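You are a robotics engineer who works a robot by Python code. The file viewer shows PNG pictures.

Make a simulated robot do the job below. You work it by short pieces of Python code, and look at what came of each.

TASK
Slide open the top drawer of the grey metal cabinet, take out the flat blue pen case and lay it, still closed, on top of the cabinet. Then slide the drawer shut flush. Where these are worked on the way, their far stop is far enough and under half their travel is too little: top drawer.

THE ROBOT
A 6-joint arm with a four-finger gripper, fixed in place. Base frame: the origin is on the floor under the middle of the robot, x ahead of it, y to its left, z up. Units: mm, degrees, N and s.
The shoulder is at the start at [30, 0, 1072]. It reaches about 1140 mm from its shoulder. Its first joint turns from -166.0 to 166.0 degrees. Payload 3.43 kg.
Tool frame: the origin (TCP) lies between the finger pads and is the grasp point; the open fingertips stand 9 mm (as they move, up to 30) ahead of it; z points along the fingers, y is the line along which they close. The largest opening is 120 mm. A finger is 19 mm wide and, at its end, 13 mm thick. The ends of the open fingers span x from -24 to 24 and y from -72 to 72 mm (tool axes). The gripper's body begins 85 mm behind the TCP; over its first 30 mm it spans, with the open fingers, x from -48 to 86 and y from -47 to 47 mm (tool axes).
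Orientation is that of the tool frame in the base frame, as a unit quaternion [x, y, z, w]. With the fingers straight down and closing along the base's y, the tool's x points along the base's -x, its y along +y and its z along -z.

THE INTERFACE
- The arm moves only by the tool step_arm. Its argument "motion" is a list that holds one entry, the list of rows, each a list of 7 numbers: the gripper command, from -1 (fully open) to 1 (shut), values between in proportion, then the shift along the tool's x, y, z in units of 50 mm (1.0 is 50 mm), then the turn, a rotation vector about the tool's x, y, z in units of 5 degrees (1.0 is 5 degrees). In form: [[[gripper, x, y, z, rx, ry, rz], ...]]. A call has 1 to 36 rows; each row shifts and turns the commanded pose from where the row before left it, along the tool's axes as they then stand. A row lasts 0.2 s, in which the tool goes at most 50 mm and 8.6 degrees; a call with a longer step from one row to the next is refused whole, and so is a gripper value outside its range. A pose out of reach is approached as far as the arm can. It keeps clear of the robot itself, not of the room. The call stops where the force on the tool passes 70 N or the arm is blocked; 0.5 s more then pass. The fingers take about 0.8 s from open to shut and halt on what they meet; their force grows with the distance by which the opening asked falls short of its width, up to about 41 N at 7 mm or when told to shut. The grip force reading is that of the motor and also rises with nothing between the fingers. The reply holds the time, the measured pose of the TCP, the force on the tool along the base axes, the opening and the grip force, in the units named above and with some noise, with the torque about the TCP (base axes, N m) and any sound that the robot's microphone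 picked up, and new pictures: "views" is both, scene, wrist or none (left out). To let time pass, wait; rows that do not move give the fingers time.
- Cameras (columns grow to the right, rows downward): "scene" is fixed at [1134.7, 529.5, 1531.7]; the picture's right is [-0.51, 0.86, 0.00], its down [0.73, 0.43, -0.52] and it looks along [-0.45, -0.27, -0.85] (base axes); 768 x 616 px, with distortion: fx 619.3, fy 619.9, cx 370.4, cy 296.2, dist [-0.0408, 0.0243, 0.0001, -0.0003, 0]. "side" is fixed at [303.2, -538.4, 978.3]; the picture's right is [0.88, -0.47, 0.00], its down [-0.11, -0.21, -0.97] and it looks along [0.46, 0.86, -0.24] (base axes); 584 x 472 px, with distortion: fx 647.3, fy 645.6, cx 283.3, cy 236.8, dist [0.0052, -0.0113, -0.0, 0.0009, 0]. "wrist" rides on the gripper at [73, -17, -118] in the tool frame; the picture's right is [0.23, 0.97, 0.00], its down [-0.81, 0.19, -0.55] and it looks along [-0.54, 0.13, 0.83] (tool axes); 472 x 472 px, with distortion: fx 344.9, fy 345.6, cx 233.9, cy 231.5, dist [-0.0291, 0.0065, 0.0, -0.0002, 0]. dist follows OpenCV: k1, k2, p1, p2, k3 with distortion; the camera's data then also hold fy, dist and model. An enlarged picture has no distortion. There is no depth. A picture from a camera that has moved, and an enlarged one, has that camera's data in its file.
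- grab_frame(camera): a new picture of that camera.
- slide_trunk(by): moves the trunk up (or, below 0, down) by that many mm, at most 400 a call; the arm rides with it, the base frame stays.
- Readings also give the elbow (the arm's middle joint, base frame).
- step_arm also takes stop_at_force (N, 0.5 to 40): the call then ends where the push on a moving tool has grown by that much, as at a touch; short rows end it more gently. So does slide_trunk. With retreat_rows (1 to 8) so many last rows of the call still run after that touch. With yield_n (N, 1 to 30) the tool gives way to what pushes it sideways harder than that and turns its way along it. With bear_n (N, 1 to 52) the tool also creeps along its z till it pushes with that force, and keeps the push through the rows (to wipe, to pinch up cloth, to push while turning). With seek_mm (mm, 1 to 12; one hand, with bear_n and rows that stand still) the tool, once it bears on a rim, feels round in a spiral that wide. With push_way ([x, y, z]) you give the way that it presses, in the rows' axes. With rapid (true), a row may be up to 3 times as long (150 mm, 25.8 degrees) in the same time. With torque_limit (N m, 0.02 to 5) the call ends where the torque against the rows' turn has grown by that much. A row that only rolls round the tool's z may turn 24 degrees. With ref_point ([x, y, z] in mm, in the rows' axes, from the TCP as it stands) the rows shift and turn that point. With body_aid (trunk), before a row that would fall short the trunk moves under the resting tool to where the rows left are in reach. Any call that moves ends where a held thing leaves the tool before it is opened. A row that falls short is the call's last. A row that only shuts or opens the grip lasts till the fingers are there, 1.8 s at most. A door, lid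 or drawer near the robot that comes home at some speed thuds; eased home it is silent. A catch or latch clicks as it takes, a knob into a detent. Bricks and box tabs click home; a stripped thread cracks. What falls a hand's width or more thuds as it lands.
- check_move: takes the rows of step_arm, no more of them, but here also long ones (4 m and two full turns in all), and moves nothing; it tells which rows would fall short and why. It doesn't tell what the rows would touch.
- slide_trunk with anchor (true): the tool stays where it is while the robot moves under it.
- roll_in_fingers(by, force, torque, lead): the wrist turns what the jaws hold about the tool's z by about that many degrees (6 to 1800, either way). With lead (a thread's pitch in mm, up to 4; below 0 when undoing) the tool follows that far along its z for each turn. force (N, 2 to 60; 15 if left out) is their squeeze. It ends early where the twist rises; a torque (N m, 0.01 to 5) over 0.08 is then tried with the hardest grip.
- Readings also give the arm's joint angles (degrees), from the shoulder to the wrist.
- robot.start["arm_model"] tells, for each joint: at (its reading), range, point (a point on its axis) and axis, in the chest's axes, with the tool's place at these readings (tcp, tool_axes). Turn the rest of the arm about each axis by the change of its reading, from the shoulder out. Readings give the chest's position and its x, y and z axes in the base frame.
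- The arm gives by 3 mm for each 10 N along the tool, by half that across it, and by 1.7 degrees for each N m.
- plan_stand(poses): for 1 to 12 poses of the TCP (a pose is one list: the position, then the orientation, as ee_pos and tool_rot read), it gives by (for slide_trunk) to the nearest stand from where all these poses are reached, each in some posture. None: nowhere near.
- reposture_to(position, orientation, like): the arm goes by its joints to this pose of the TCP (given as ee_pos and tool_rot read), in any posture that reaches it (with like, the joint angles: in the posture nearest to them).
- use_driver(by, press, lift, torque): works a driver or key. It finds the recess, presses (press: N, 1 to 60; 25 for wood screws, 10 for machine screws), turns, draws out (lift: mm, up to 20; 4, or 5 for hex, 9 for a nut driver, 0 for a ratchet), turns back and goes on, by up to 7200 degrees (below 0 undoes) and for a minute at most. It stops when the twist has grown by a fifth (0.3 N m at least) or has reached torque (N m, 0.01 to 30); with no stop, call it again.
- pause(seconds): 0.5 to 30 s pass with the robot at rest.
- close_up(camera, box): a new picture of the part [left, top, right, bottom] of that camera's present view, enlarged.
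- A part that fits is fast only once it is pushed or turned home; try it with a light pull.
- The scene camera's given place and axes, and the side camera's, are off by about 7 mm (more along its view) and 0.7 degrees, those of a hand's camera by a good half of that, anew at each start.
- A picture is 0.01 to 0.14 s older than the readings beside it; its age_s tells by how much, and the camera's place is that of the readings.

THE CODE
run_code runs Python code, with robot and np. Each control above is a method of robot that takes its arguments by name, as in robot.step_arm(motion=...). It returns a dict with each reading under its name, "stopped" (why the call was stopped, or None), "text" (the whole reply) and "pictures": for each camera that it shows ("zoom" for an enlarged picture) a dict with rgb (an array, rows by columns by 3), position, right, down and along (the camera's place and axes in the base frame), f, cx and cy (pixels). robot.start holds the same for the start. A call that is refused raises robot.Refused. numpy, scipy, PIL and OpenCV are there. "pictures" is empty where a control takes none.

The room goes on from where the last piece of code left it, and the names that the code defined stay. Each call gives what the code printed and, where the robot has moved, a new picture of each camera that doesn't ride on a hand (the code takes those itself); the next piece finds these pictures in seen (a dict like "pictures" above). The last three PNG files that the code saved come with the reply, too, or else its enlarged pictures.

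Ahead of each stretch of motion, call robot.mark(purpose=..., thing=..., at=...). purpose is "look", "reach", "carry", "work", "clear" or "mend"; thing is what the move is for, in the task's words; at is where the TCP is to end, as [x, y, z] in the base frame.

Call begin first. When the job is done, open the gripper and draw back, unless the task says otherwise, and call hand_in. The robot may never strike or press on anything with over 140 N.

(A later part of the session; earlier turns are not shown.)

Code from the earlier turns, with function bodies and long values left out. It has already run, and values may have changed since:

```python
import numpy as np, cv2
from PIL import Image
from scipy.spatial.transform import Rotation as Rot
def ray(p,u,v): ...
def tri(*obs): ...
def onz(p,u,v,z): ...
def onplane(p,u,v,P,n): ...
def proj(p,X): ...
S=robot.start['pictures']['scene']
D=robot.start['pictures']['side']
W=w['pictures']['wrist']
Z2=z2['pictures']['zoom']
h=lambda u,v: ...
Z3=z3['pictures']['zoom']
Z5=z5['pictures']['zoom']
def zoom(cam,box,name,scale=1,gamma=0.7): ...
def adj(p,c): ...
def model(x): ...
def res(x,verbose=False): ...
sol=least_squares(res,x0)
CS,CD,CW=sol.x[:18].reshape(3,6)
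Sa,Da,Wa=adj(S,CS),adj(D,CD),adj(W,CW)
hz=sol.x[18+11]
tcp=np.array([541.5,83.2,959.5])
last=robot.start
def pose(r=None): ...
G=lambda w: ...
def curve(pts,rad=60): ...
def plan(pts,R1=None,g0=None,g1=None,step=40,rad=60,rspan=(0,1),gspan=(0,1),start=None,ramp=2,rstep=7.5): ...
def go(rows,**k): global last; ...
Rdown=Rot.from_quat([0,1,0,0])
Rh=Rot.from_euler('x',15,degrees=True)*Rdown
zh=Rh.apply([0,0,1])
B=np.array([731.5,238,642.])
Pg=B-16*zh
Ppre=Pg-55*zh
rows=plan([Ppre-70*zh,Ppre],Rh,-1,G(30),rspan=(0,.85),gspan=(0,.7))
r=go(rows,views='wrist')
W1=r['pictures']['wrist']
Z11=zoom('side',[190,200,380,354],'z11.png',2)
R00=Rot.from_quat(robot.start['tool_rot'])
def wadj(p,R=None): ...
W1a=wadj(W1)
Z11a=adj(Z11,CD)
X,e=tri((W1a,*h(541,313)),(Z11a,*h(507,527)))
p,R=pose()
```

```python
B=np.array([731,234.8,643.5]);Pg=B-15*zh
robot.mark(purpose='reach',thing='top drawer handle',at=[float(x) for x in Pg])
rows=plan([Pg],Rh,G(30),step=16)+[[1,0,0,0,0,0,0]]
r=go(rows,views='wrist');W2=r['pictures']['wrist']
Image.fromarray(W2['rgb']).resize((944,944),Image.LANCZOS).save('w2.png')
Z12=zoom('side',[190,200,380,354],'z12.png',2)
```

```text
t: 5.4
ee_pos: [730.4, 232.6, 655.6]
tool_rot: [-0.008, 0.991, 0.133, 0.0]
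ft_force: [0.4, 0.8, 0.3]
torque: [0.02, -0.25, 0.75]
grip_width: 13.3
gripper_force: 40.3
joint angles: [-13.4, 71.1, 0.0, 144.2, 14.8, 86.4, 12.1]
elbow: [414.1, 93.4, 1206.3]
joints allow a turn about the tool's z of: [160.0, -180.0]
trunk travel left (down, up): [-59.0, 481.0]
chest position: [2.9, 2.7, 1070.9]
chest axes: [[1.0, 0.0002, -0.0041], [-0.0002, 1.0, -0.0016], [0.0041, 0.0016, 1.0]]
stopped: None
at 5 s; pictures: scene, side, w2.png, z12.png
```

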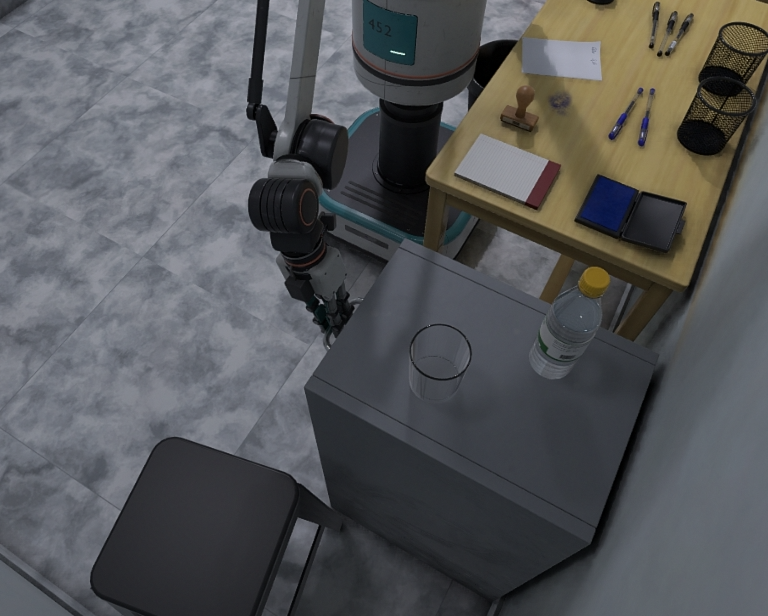

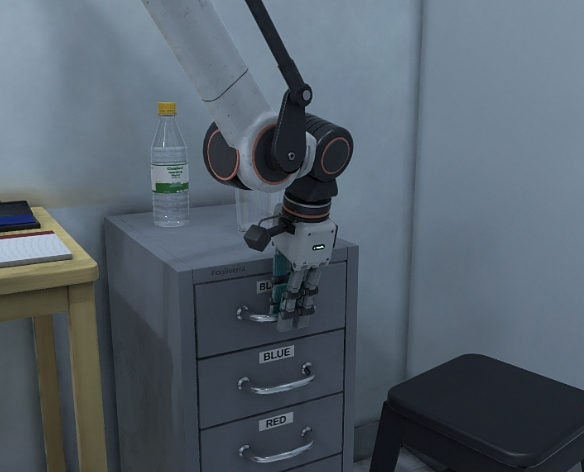

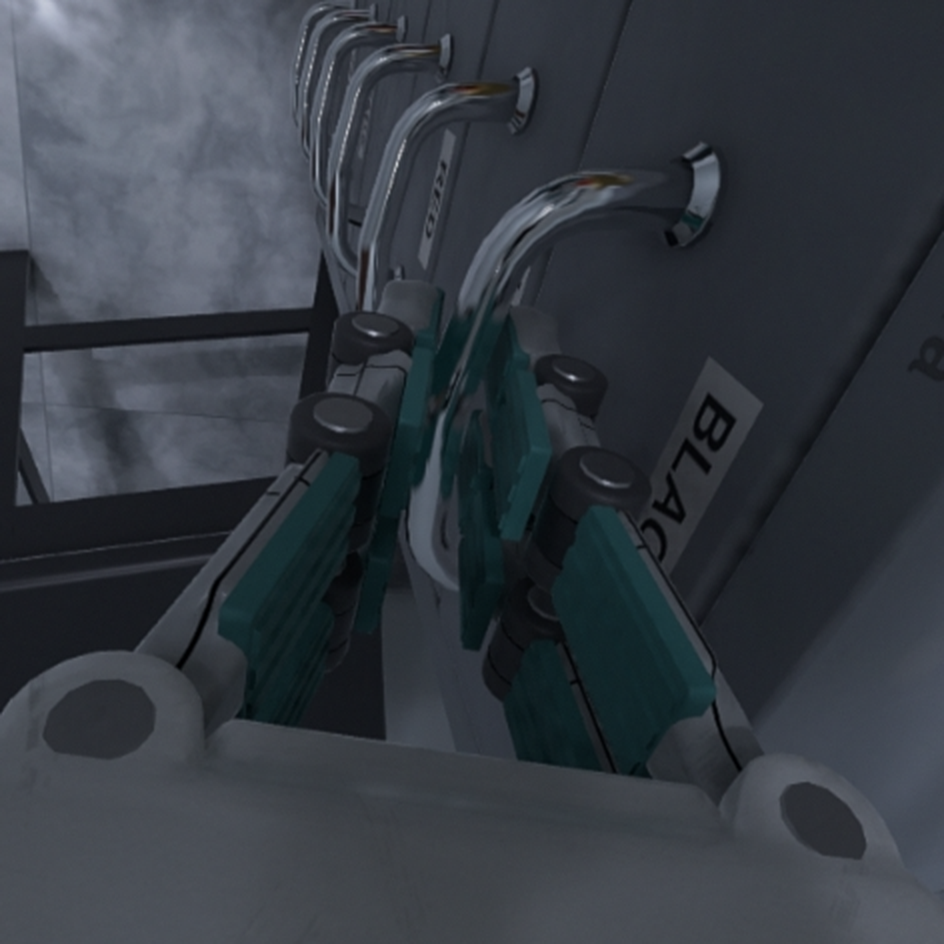

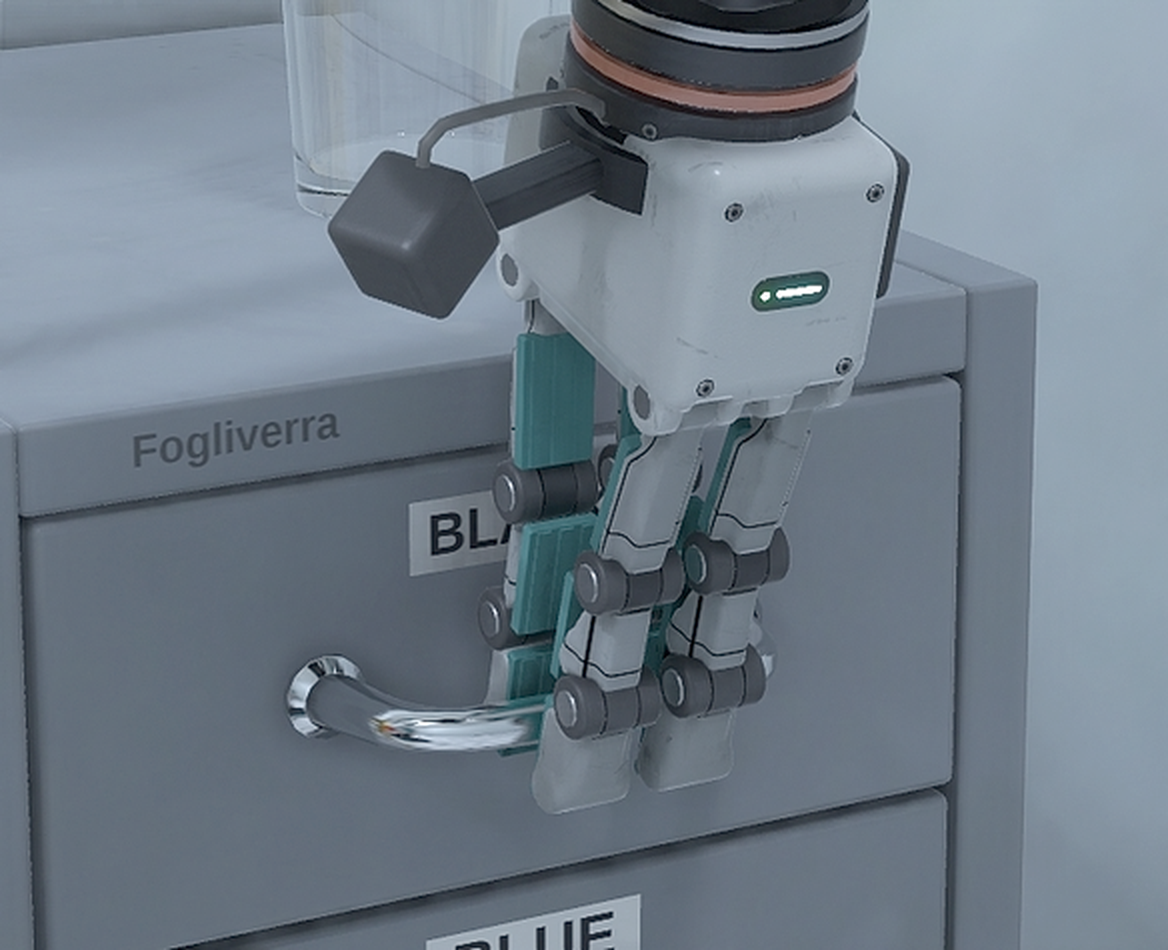

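```python
Pgrip,Rgrip=pose()
tgt=Pgrip+[0,-160,0]
robot.mark(purpose='work',thing='top drawer',at=[float(x) for x in tgt])
rows=plan([tgt],None,1,step=16,ramp=3)
r=go(rows,views='wrist',yield_n=8);W3=r['pictures']['wrist']
Image.fromarray(W3['rgb']).resize((944,944),Image.LANCZOS).save('w3.png')
Z13=zoom('scene',[190,170,470,394],'z13.png',1)
```

```text
t: 8.6
ee_pos: [730.8, 71.5, 656.1]
tool_rot: [-0.012, 0.991, 0.134, 0.0]
ft_force: [9.3, 2.3, 0.5]
torque: [0.19, -0.22, 0.56]
grip_width: 13.4
gripper_force: 41.0
joint angles: [-0.6, 69.5, 0.0, 147.2, 15.3, 89.8, -0.8]
elbow: [419.3, 4.2, 1219.3]
joints allow a turn about the tool's z of: [170.0, -170.0]
trunk travel left (down, up): [-59.0, 481.0]
chest position: [4.9, 0.8, 1071.7]
chest axes: [[1.0, 0.0, -0.0049], [0.0, 1.0, -0.0009], [0.0049, 0.0009, 1.0]]
stopped: None
at 9 s; pictures: scene, side, w3.png, z13.png
```

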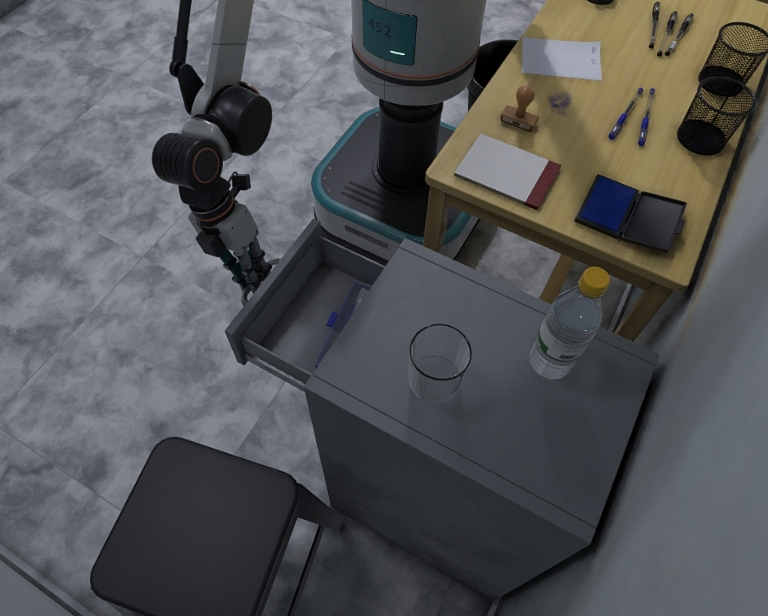

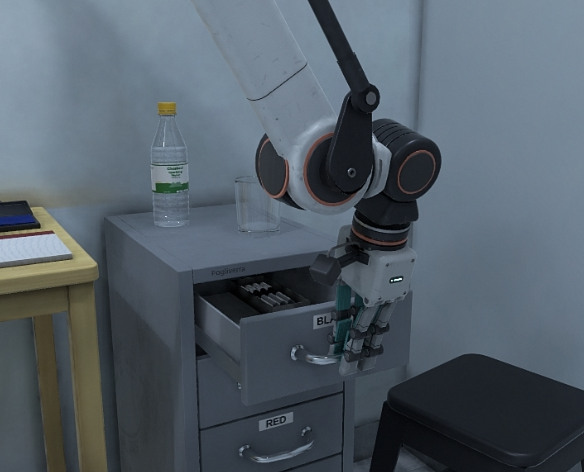

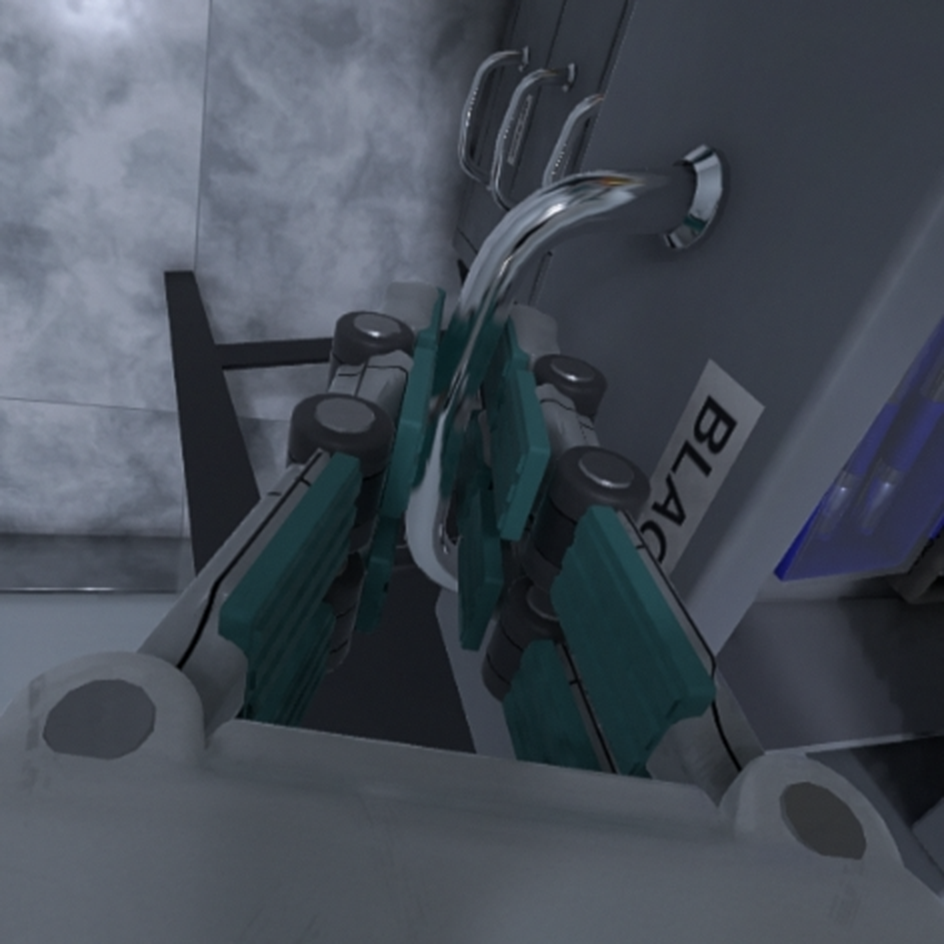

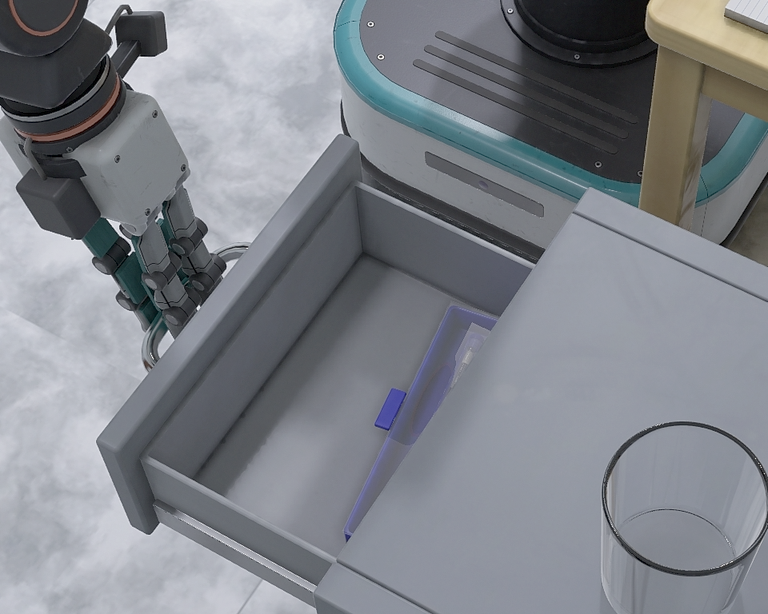

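```python
p,R=pose()
robot.mark(purpose='work',thing='top drawer',at=[731.,-80.,656.])
d=Rh.inv().apply([0,-1,0])
rows=[[1.]+[float(x) for x in d*10/50]+[0,0,0] for i in range(17)]
r=go(rows,views='wrist',yield_n=5,stop_at_force=12);W4=r['pictures']['wrist']
Image.fromarray(W4['rgb']).resize((944,944),Image.LANCZOS).save('w4.png')
Z14=zoom('scene',[150,160,430,384],'z14.png',1)
Z15=zoom('side',[180,230,420,424],'z15.png',2)
```

```text
t: 15.8
ee_pos: [731.3, -99.8, 656.5]
tool_rot: [-0.014, 0.991, 0.135, -0.001]
ft_force: [-3.9, 2.4, 1.8]
torque: [0.0, -0.08, 0.26]
grip_width: 13.4
gripper_force: 41.2
joint angles: [13.2, 71.3, 0.0, 144.2, 15.0, 93.6, -14.4]
elbow: [411.0, -90.5, 1202.7]
joints allow a turn about the tool's z of: [180.0, -150.0]
trunk travel left (down, up): [-59.0, 481.0]
chest position: [3.8, 0.2, 1070.4]
chest axes: [[1.0, 0.0, -0.0037], [0.0, 1.0, 0.0001], [0.0037, -0.0001, 1.0]]
stopped: None
at 16 s; pictures: scene, side, w4.png, z14.png, z15.png
```

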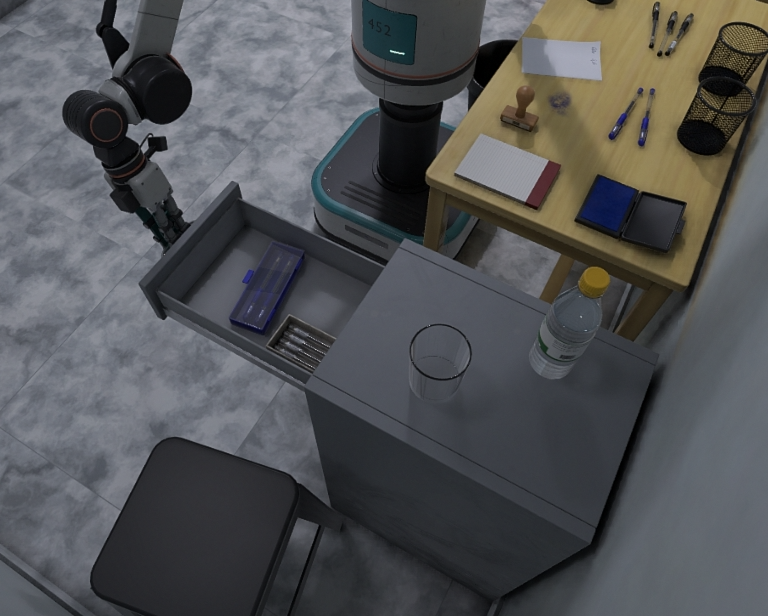

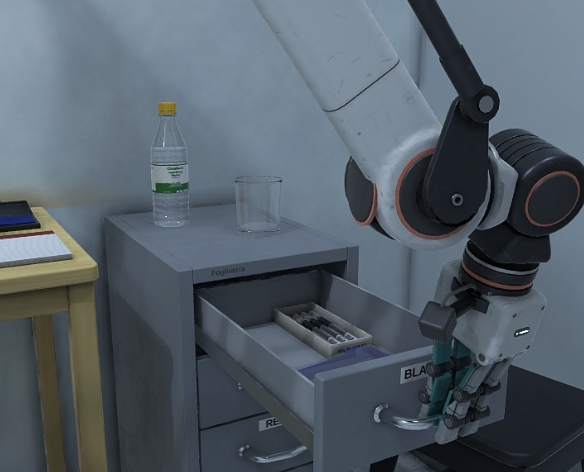

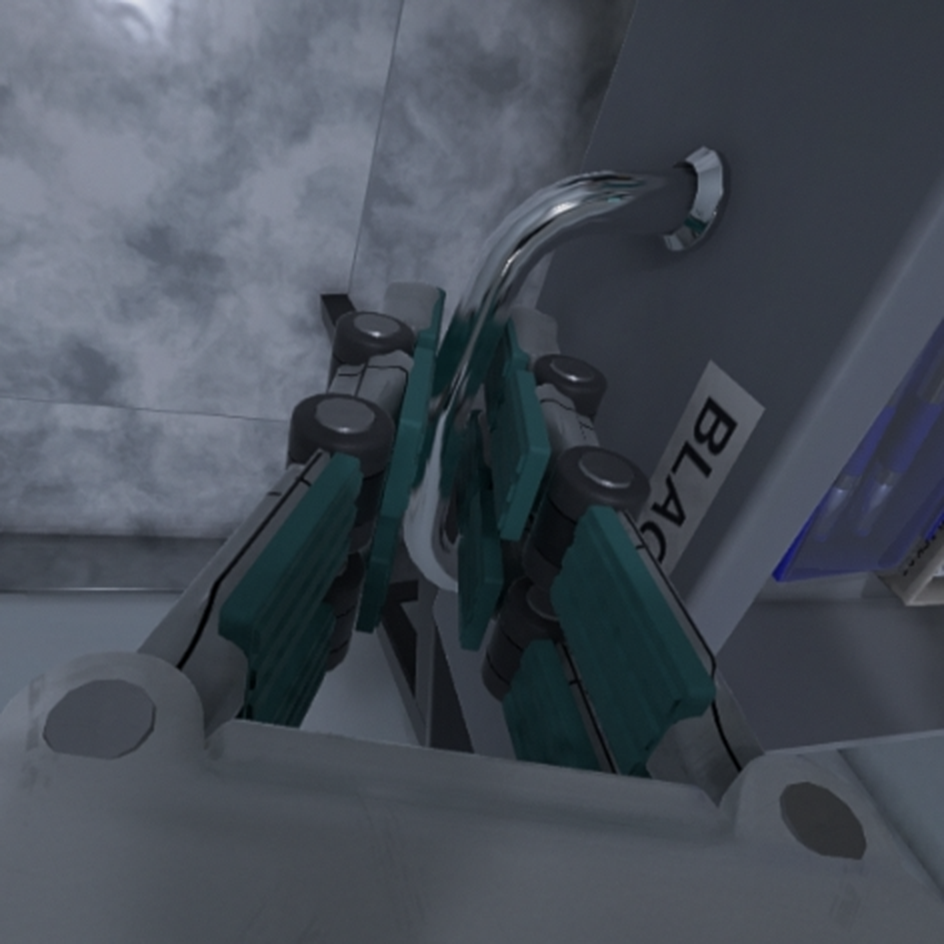

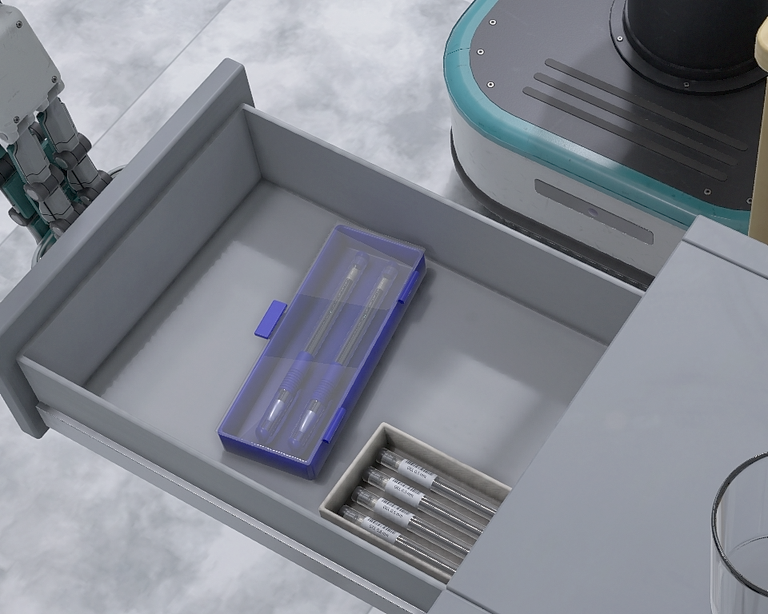

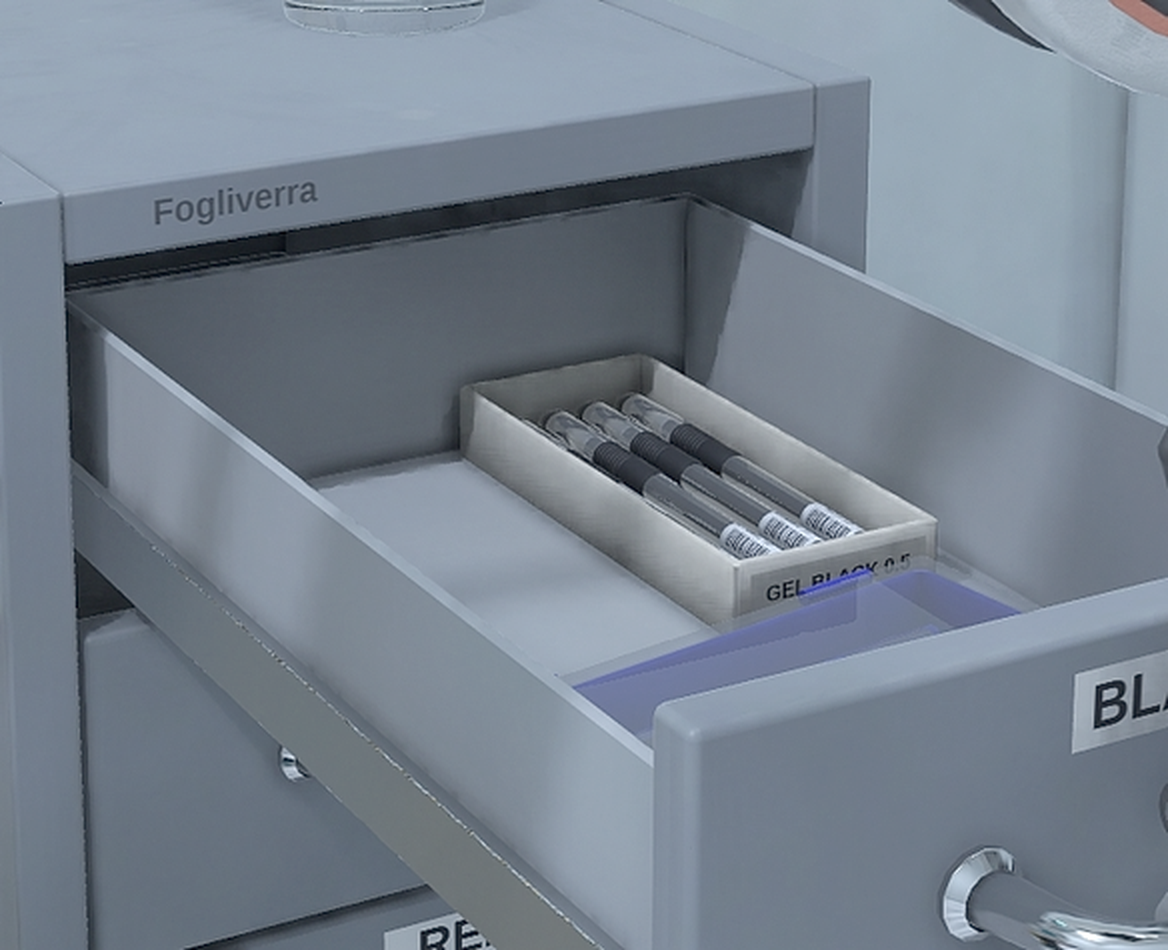

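```python
Popen,Ropen=pose()
Z16=zoom('scene',[205,235,333,338],'z16.png',2)
Z17=zoom('side',[295,315,405,404],'z17.png',2)
Z18=zoom('wrist',[340,170,472,302],'z18.png',2)
```

```text
at 16 s; pictures: z16.png, z17.png, z18.png
```

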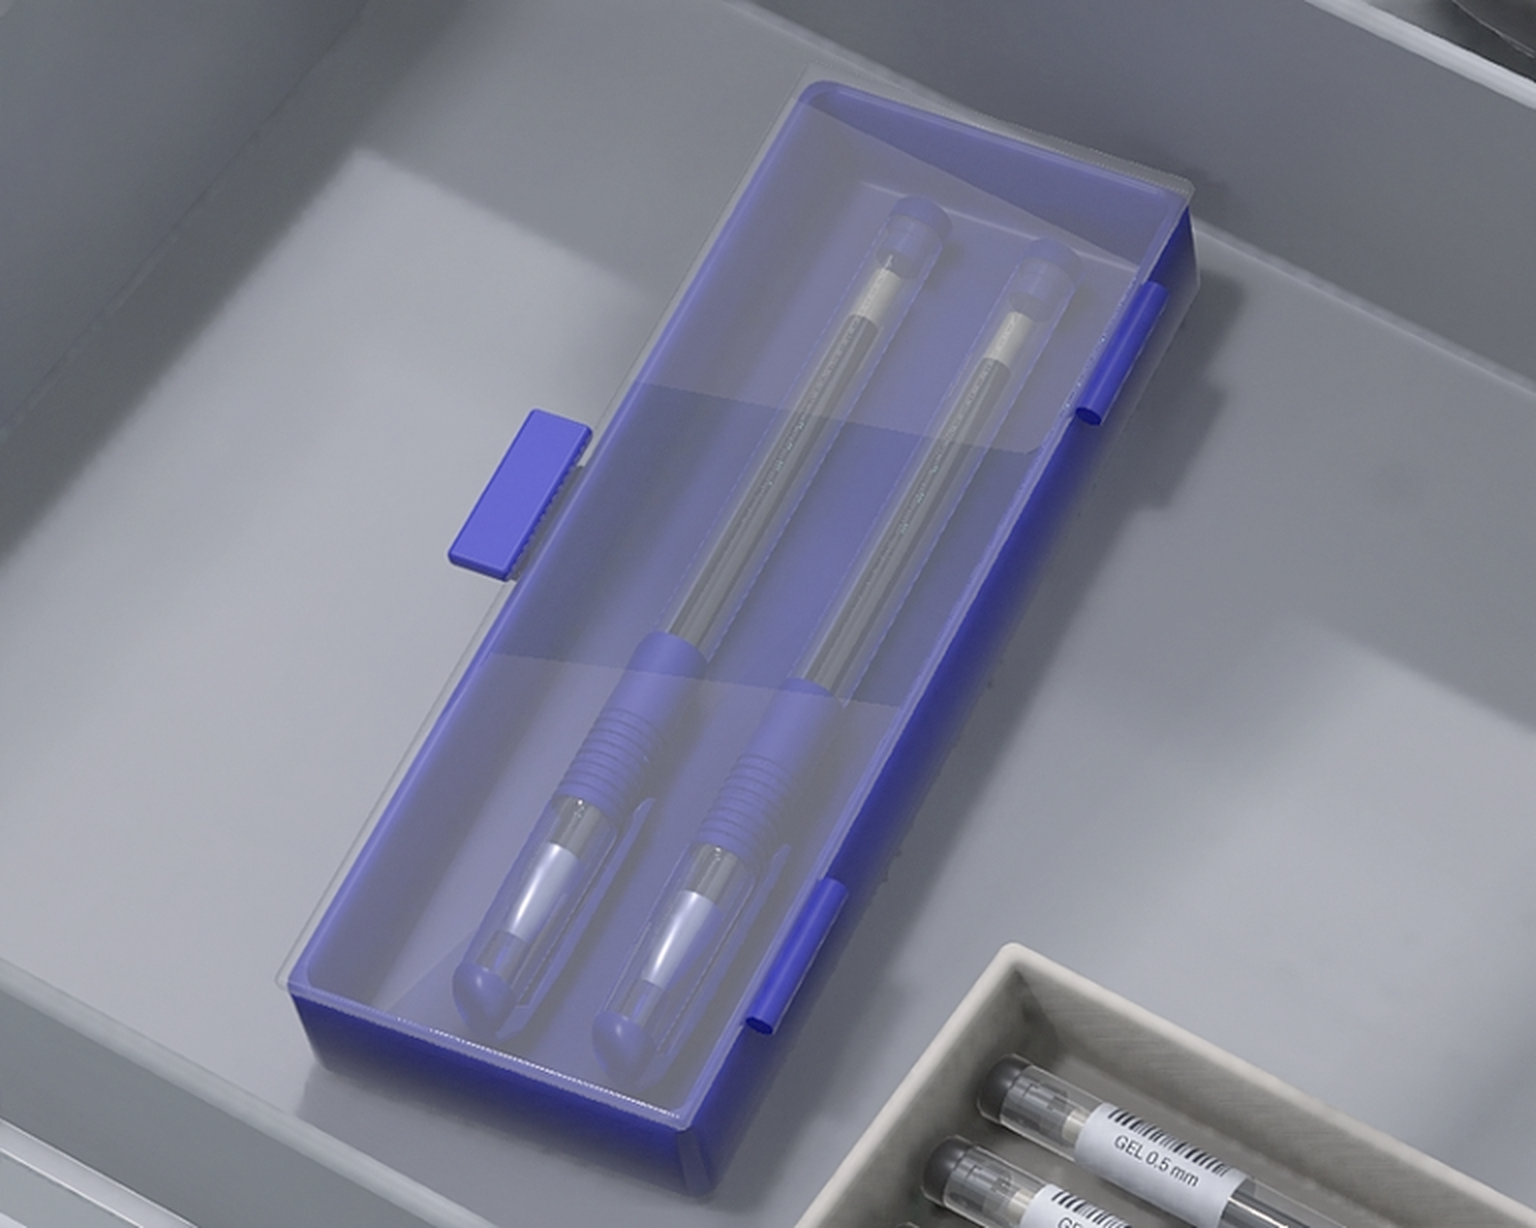

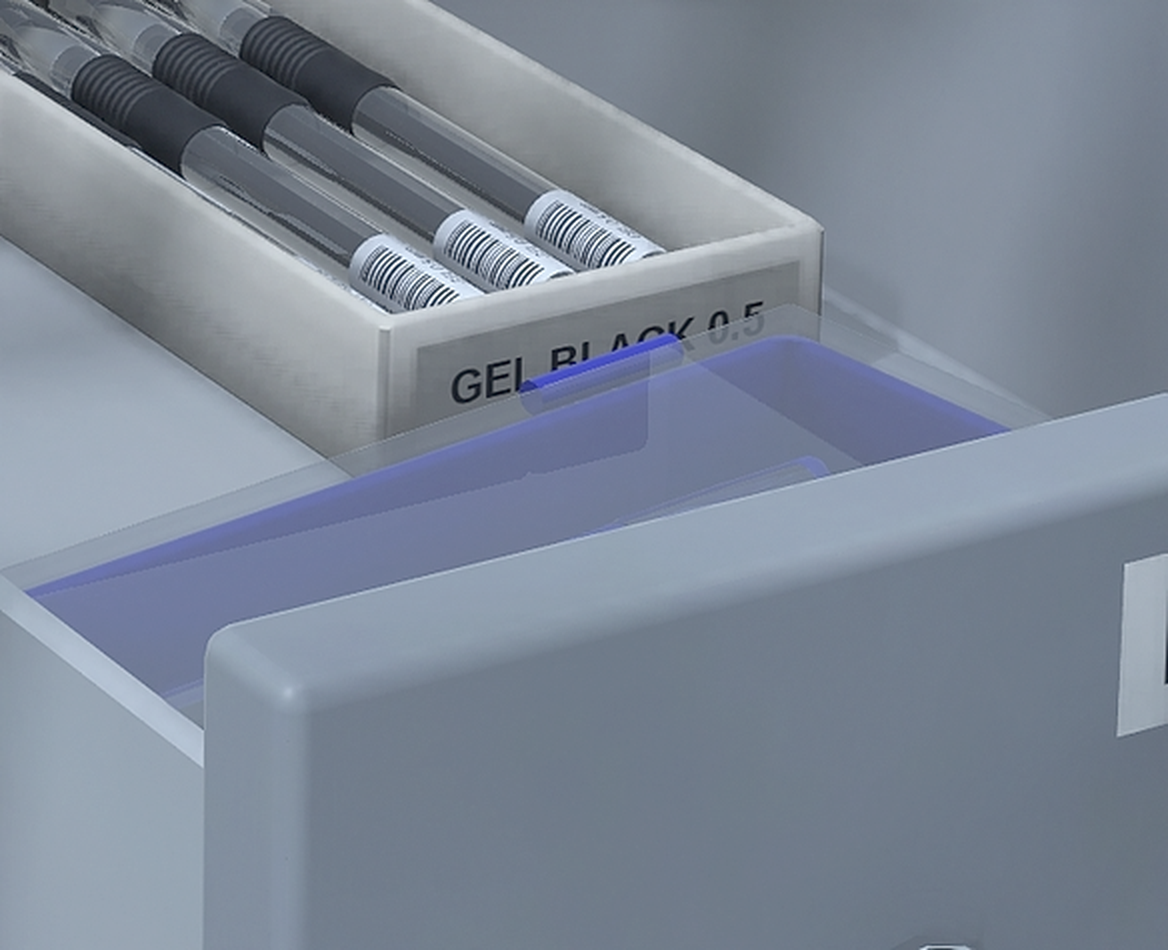

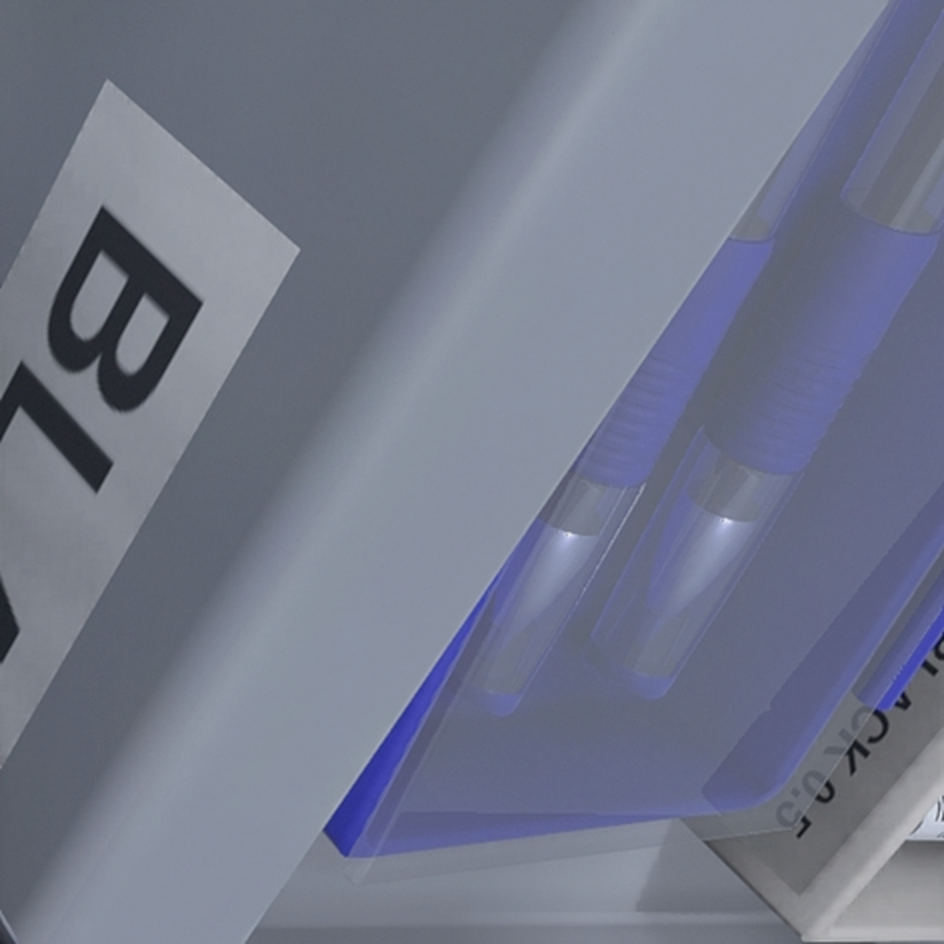

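```python
A16=adj(Z16,CS);A17=adj(Z17,CD);A18=wadj(Z18);A14=adj(Z14,CS);A15=adj(Z15,CD)
print('rim far rear',tri((A16,*h(688,1130)),(A17,*h(788,333))),tri((A16,*h(688,1130)),(A17,*h(788,333)),(A18,*h(775,805))))
print('rim far front',tri((A16,*h(287,992)),(A18,*h(345,857))))
print('lid far front',tri((A16,*h(274,978)),(A18,*h(351,884))))
print('lid far rear',tri((A16,*h(684,1118)),(A17,*h(790,302)),(A18,*h(795,830))))
print('hinge end',tri((A16,*h(760,1025)),(A17,*h(672,348)),(A18,*h(875,700))))
print('box corner',tri((A16,*h(1008,942)),(A17,*h(383,328))))
print('box corner2',tri((A14,319,511),(A17,*h(823,228)),(A18,*h(805,938))))
zr=tri((A16,*h(688,1130)),(A17,*h(788,333)),(A18,*h(775,805)))[0][2]
C={n:onz(A16,*h(*uv),zr) for n,uv in dict(farfront=(285,992),farrear=(690,1133),nearrear=(1192,198),nearfront=(814,76)).items()}
print(C)
ctr=np.mean(list(C.values()),0);ax=(C['farfront']-C['nearfront']+C['farrear']-C['nearrear'])/2;print(ctr,np.linalg.norm(ax),np.degrees(np.arctan2(ax[1],ax[0])),np.linalg.norm(C['farfront']-C['farrear']))
ax/=np.linalg.norm(ax);ay=np.cross([0,0,1],ax)
loc=lambda X:np.array([(X-ctr)@ax,(X-ctr)@ay,X[2]])
for uv in [(533,408),(593,426),(507,576),(447,556)]:print('tab',[loc(onz(A16,*h(*uv),zr+dz)) for dz in (4,10,15)])
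for uv in [(1155,287),(1088,416),(832,885),(760,1025)]:print('hinge',loc(onz(A16,*h(*uv),zr+2)))
print('bottom',loc(onplane(A16,*h(325,1068),C['farfront'],ax)),loc(onplane(A16,*h(705,1198),C['farrear'],ax)))
print('box',loc(tri((A16,*h(1008,942)),(A17,*h(383,328)))[0]))
print('drawer front top corner',tri((A14,226,58),(A17,*h(290,692))))
print('floor corner',onz(A14,262,178,612),onz(A14,262,178,605), 'wall top',onz(A14,243,106,680),onz(A14,645,294,680))
```

```text
rim far rear (array([799.4, 131.6, 618.8]), [0.3, 0.3]) (array([799.6, 132.1, 619.7]), [0.1, 1.1, 1.1])
rim far front (array([809.2,  70.7, 619.7]), [0.4, 0.4])
lid far front (array([809.7,  69.4, 623.2]), [0.1, 0.1])
lid far rear (array([799.9, 132.2, 623.6]), [0.3, 0.9, 0.8])
hinge end (array([781.4, 131.9, 621.2]), [0.1, 0.9, 0.9])
box corner (array([752.5, 154.3, 620.5]), [0.1, 0.1])
box corner2 (array([822.4, 155.8, 620.8]), [0.2, 0.9, 1.1])
{'farfront': array([809.6,  70.2, 619.7]), 'farrear': array([799.7, 132.7, 619.7]), 'nearrear': array([630.5, 106.1, 619.7]), 'nearfront': array([640.1,  43.8, 619.7])}
[720.   88.2 619.7] 171.41621630168802 8.883265162416821 63.260231180260156
tab [array([-13.6, -42.1, 623.7]), array([-10.3, -39.3, 629.7]), array([ -7.6, -37. , 634.7])]
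tab [array([-13.9, -32.4, 623.7]), array([-10.6, -29.7, 629.7]), array([ -7.9, -27.4, 634.7])]
tab [array([ 14.1, -32.3, 623.7]), array([ 17.2, -29.6, 629.7]), array([ 19.8, -27.3, 634.7])]
tab [array([ 14.2, -42. , 623.7]), array([ 17.2, -39.2, 629.7]), array([ 19.8, -36.9, 634.7])]
hinge [-67.5  33.8 621.7]
hinge [-42.7  34.1 621.7]
hinge [ 43.3  33.5 621.7]
hinge [ 67.5  33.9 621.7]
bottom [ 85.8 -29.8 598.7] [ 85.7  30.7 599.7]
box [ 42.4  60.3 620.5]
drawer front top corner (array([607.1, -55.8, 694.3]), [0.6, 0.6])
floor corner [629.7 -27.2 612. ] [625.9 -31.5 605. ] wall top [625.4 -31.2 680. ] [624.3 267.1 680. ]
at 16 s; pictures: none, as the robot has not moved
```

```python
robot.mark(purpose='clear',thing='top drawer handle',at=[float(x) for x in Popen])
r=go([[G(30),0,0,0,0,0,0]])
p,R=pose()
yawc=np.degrees(np.arctan2(ax[1],ax[0]));Rc=Rot.from_euler('z',yawc,degrees=True)*Rdown
Pc=ctr-44*ax;Pc[2]=631
robot.mark(purpose='reach',thing='flat blue pen case',at=[float(x) for x in Pc])
rows=plan([p-30*zh,[729,-106,768],[Pc[0],Pc[1],768],[Pc[0],Pc[1],690]],Rc,G(30),G(88),step=35,rad=[15,45,55],rspan=(.15,.8),gspan=(.35,.8))
print(plan.trace,robot.check_move(motion=[rows])['text'])
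r=go(rows,views='wrist');W5=r['pictures']['wrist']
Image.fromarray((255*(W5['rgb']/255.)**.7).astype(np.uint8)).resize((944,944),Image.LANCZOS).save('w5.png')
Z19=zoom('scene',[170,160,400,344],'z19.png',1)
Z20=zoom('wrist',[110,60,370,320],'z20.png',2)
```

```text
t: 17.8
ee_pos: [731.4, -97.6, 657.0]
tool_rot: [-0.01, 0.991, 0.135, -0.001]
ft_force: [-0.5, 0.2, -0.3]
mean force: [-0.11, 0.54, 0.18]
torque: [-0.03, 0.01, -0.01]
grip_width: 29.4
gripper_force: 0.1
joint angles: [13.2, 71.2, 0.0, 144.4, 15.1, 93.5, -13.8]
elbow: [411.0, -90.5, 1202.7]
joints allow a turn about the tool's z of: [180.0, -150.0]
trunk travel left (down, up): [-59.0, 481.0]
chest position: [4.5, 1.2, 1071.9]
chest axes: [[1.0, 0.0, -0.0041], [0.0, 1.0, 0.0002], [0.0041, -0.0002, 1.0]]
stopped: None
[[ 731.4 -100.6  668.2]
 [ 731.2 -105.   690.9]
 [ 730.2 -105.7  725.6]
 [ 726.3  -95.3  757.5]
 [ 717.3  -64.3  768. ]
 [ 707.9  -30.8  768. ]
 [ 698.6    2.7  768. ]
 [ 689.2   36.1  767.6]
 [ 680.6   66.8  755.5]
 [ 676.7   80.7  724.7]
 [ 676.5   81.4  701.6]
 [ 676.5   81.4  690. ]] every row is in reach
t: 21.4
ee_pos: [679.4, 80.0, 690.6]
tool_rot: [-0.074, 0.997, 0.0, -0.002]
ft_force: [0.1, -0.5, -0.2]
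torque: [0.01, -0.01, 0.01]
grip_width: 88.0
gripper_force: 0.0
joint angles: [-7.1, 61.4, 0.0, 151.0, 0.0, 90.1, -1.5]
elbow: [389.8, 44.1, 1272.4]
joints allow a turn about the tool's z of: [170.0, -170.0]
trunk travel left (down, up): [-59.0, 481.0]
chest position: [3.0, 1.8, 1072.4]
chest axes: [[1.0, 0.0, -0.0038], [0.0, 1.0, -0.001], [0.0038, 0.001, 1.0]]
stopped: None
at 21 s; pictures: scene, side, w5.png, z19.png, z20.png
```

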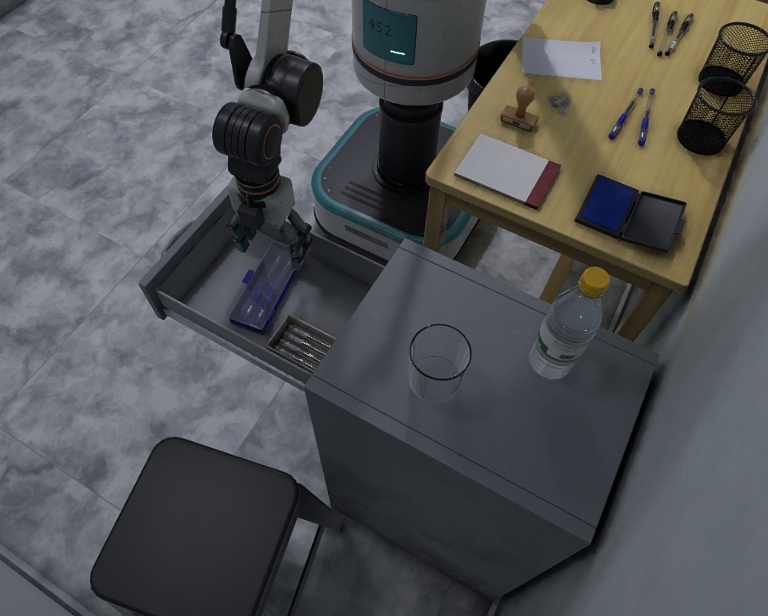

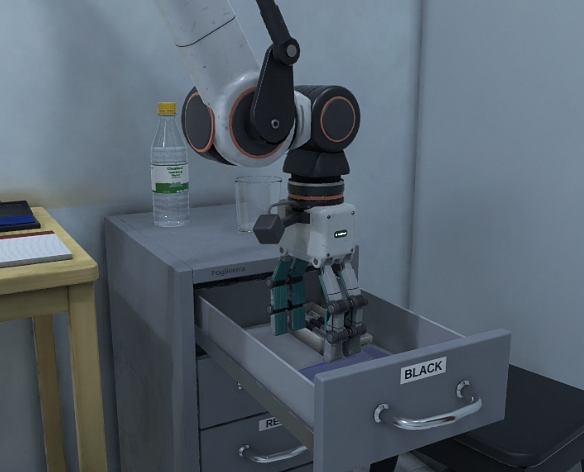

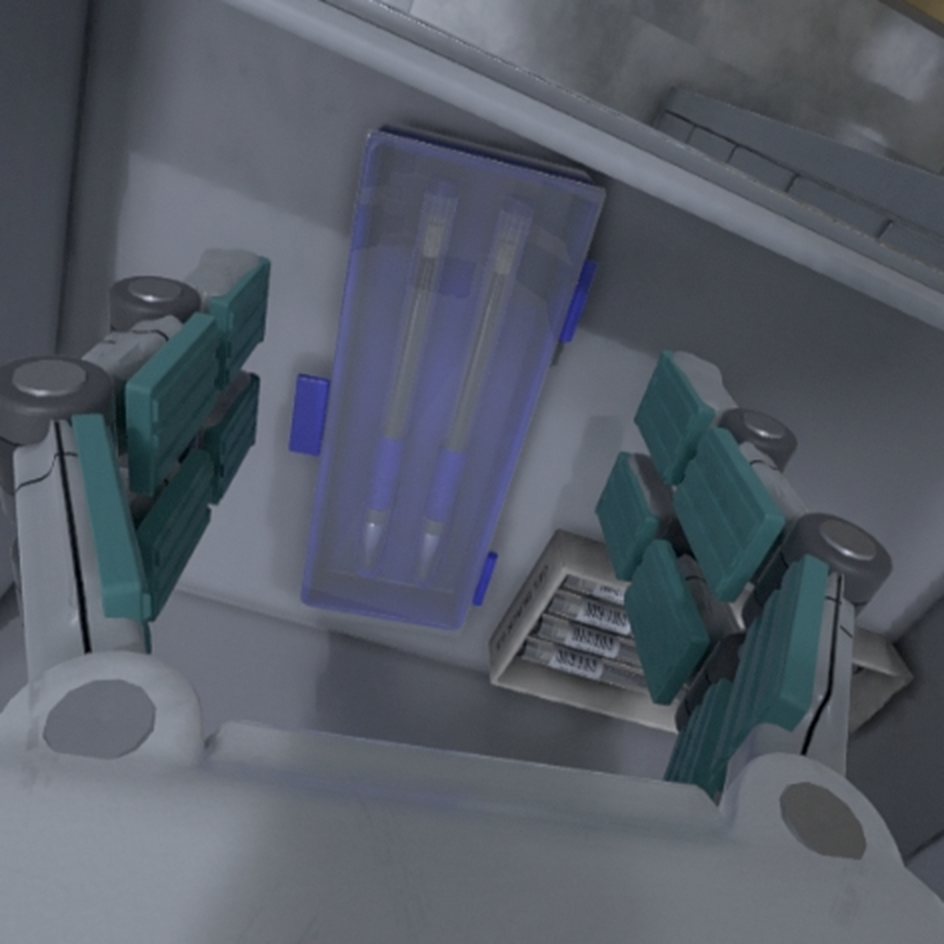

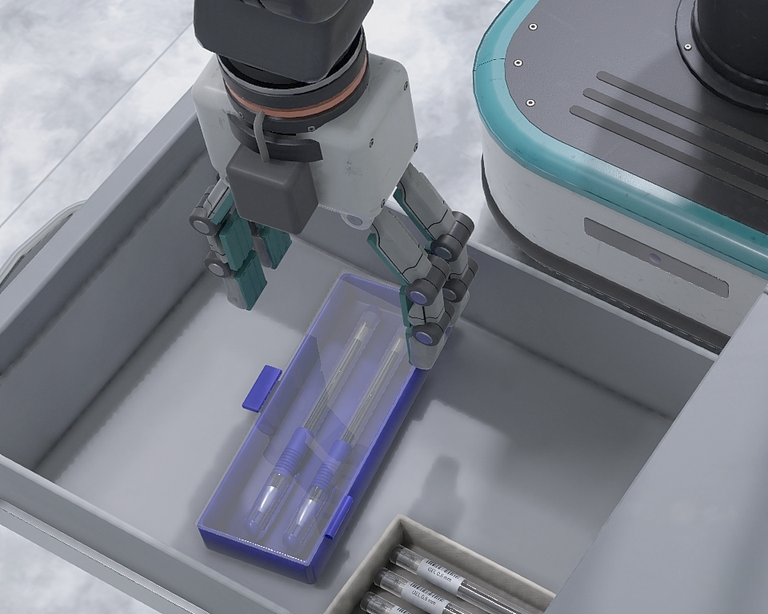

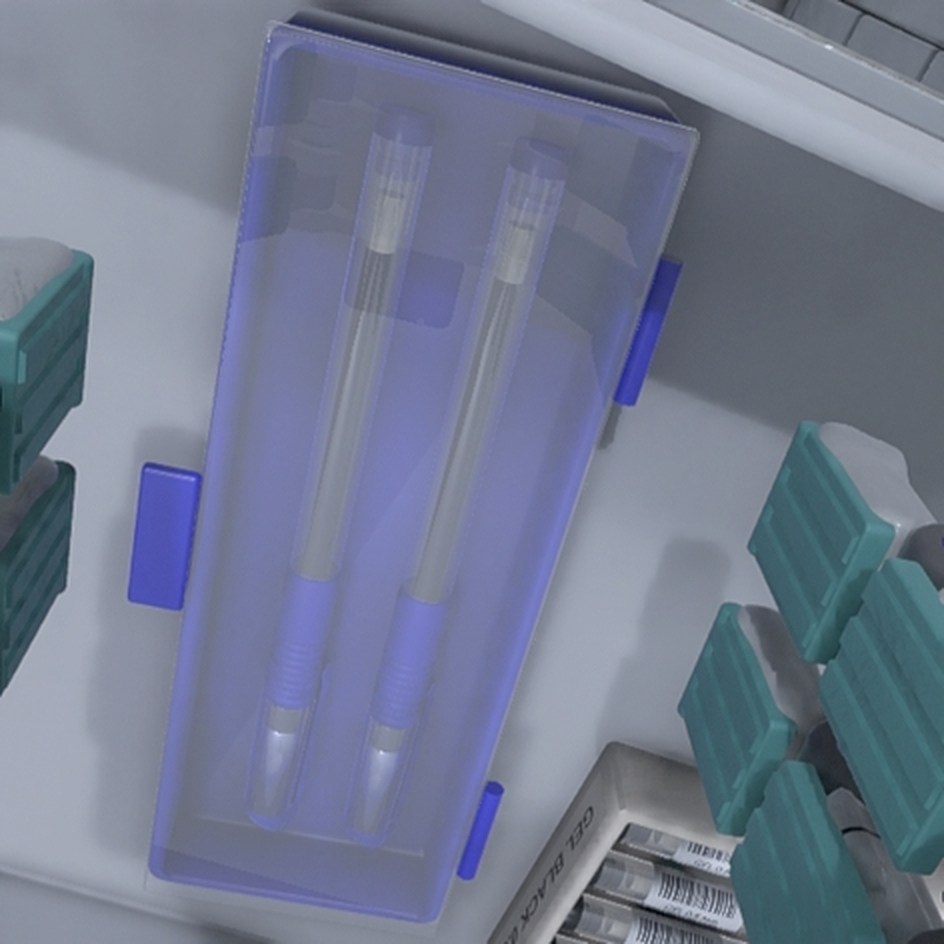

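```python
A20=wadj(Z20);A19=adj(Z19,CS)
Z21=robot.close_up(camera='scene',box=[205,235,333,338])['pictures']['zoom'];A21=adj(Z21,CS)
# has the drawer moved?
a=cv2.cvtColor(Z16['rgb'],cv2.COLOR_RGB2GRAY).astype(np.float32)[420:610,120:460];b=cv2.cvtColor(Z21['rgb'],cv2.COLOR_RGB2GRAY).astype(np.float32)[420:610,120:460]
print('shift',cv2.phaseCorrelate(a,b))
for n,a,b in [('tab1',(145,463),(533,408)),('tab2',(202,473),(593,426)),('tab4',(127,602),(447,556)),('farfront',(148,874),(285,992)),('farrear',(437,923),(690,1133)),('lid nearfront',(269,22),(808,64)),('lid nearrear',(701,131),(1194,183)),('hinge',(624,404),(1088,416)),('box',(607,742),(1008,942))]:
    X,e=tri((A20,*h(*a)),(A16,*h(*b)));print(n,loc(X),e,loc(onz(A20,*h(*a),623.5)))
p,R=pose();print('tcp',loc(p))
X,e=tri((wadj(W5),*h(255,437)),(A19,249,309));print('tip',X,e,R.inv().apply(X-p))
for uv in [(93,254),(803,422),(747,545),(677,708)]:
    print(R.inv().apply(onplane(A20,*h(*uv),p+R.apply([0,0,22.5]),R.apply([0,0,1]))-p))
Image.fromarray(Z21['rgb']).save('z21.png')
```

```text
shift ((-0.5448573265906873, -0.24179212188371935), 0.8197809016263043)
tab1 [-14.7 -42.2 621.9] [0.6, 0.6] [-15.8 -41.4 623.5]
tab2 [-15.  -32.6 621.8] [0.6, 0.6] [-16.1 -31.9 623.5]
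tab4 [ 13.4 -42.3 622.2] [0.4, 0.4] [ 12.3 -41.8 623.5]
farfront [ 84.8 -32.2 617.6] [0.3, 0.3] [ 78.5 -31.4 623.5]
farrear [ 85.   31.4 618.3] [0.3, 0.3] [ 79.4  30.5 623.5]
lid nearfront [-86.1 -31.9 622.1] [0.3, 0.3] [-86.5 -31.5 623.5]
lid nearrear [-86.5  31.5 622.2] [0.2, 0.2] [-86.6  31.  623.5]
hinge [-43.1  33.8 621. ] [0.1, 0.1] [-43.9  33.1 623.5]
box [ 35.8  56.4 607.6] [0.6, 0.6] [ 23.7  51.3 623.5]
tcp [-41.4  -1.8 690.6]
tip [708.8  40.7 665.7] [1.1, 1.1] [-23.4 -43.3  24.7]
[ 23.  -41.8  22.5]
[22.6 45.8 22.5]
[ 4.4 45.5 22.5]
[-23.5  45.6  22.5]
at 21 s; pictures: z21.png
```

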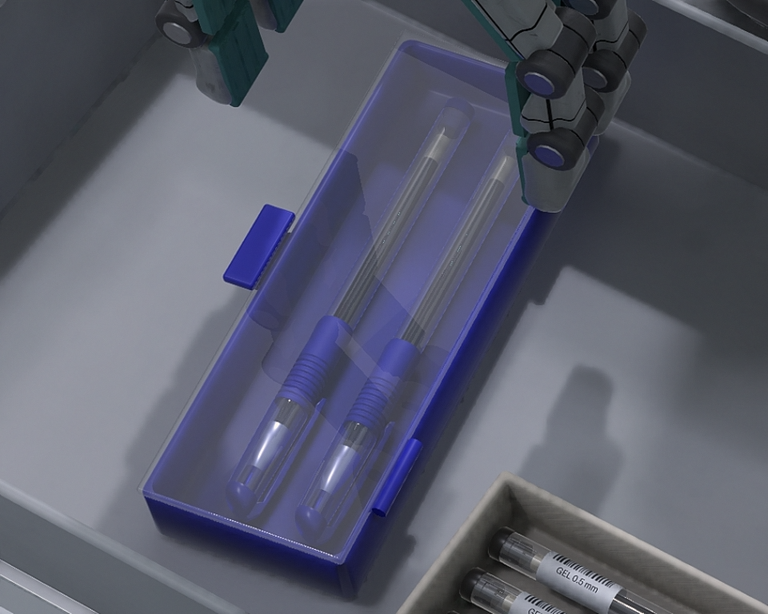

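```python
Pc=ctr-44.5*ax;Pc[2]=630.5
robot.mark(purpose='reach',thing='flat blue pen case',at=[float(x) for x in Pc])
rows=plan([Pc],Rc,G(88),step=16)+[[G(58),0,0,0,0,0,0]]
r=go(rows,views='wrist');W6=r['pictures']['wrist']
Image.fromarray((255*(W6['rgb']/255.)**.7).astype(np.uint8)).resize((944,944),Image.LANCZOS).save('w6.png')
Z22=zoom('scene',[205,235,333,338],'z22.png',1)
```

```text
t: 23.5
ee_pos: [675.2, 80.8, 629.3]
tool_rot: [-0.077, 0.997, -0.003, 0.0]
ft_force: [-0.2, 0.7, 1.3]
torque: [-0.03, 0.08, -0.01]
grip_width: 67.7
gripper_force: 34.5
joint angles: [-7.3, 68.5, 0.0, 155.4, -0.3, 89.8, -1.6]
elbow: [415.1, 48.2, 1225.1]
joints allow a turn about the tool's z of: [170.0, -170.0]
trunk travel left (down, up): [-59.0, 481.0]
chest position: [3.0, 1.8, 1072.4]
chest axes: [[1.0, 0.0, -0.0038], [0.0, 1.0, -0.001], [0.0038, 0.001, 1.0]]
stopped: None
at 24 s; pictures: scene, side, w6.png, z22.png
```

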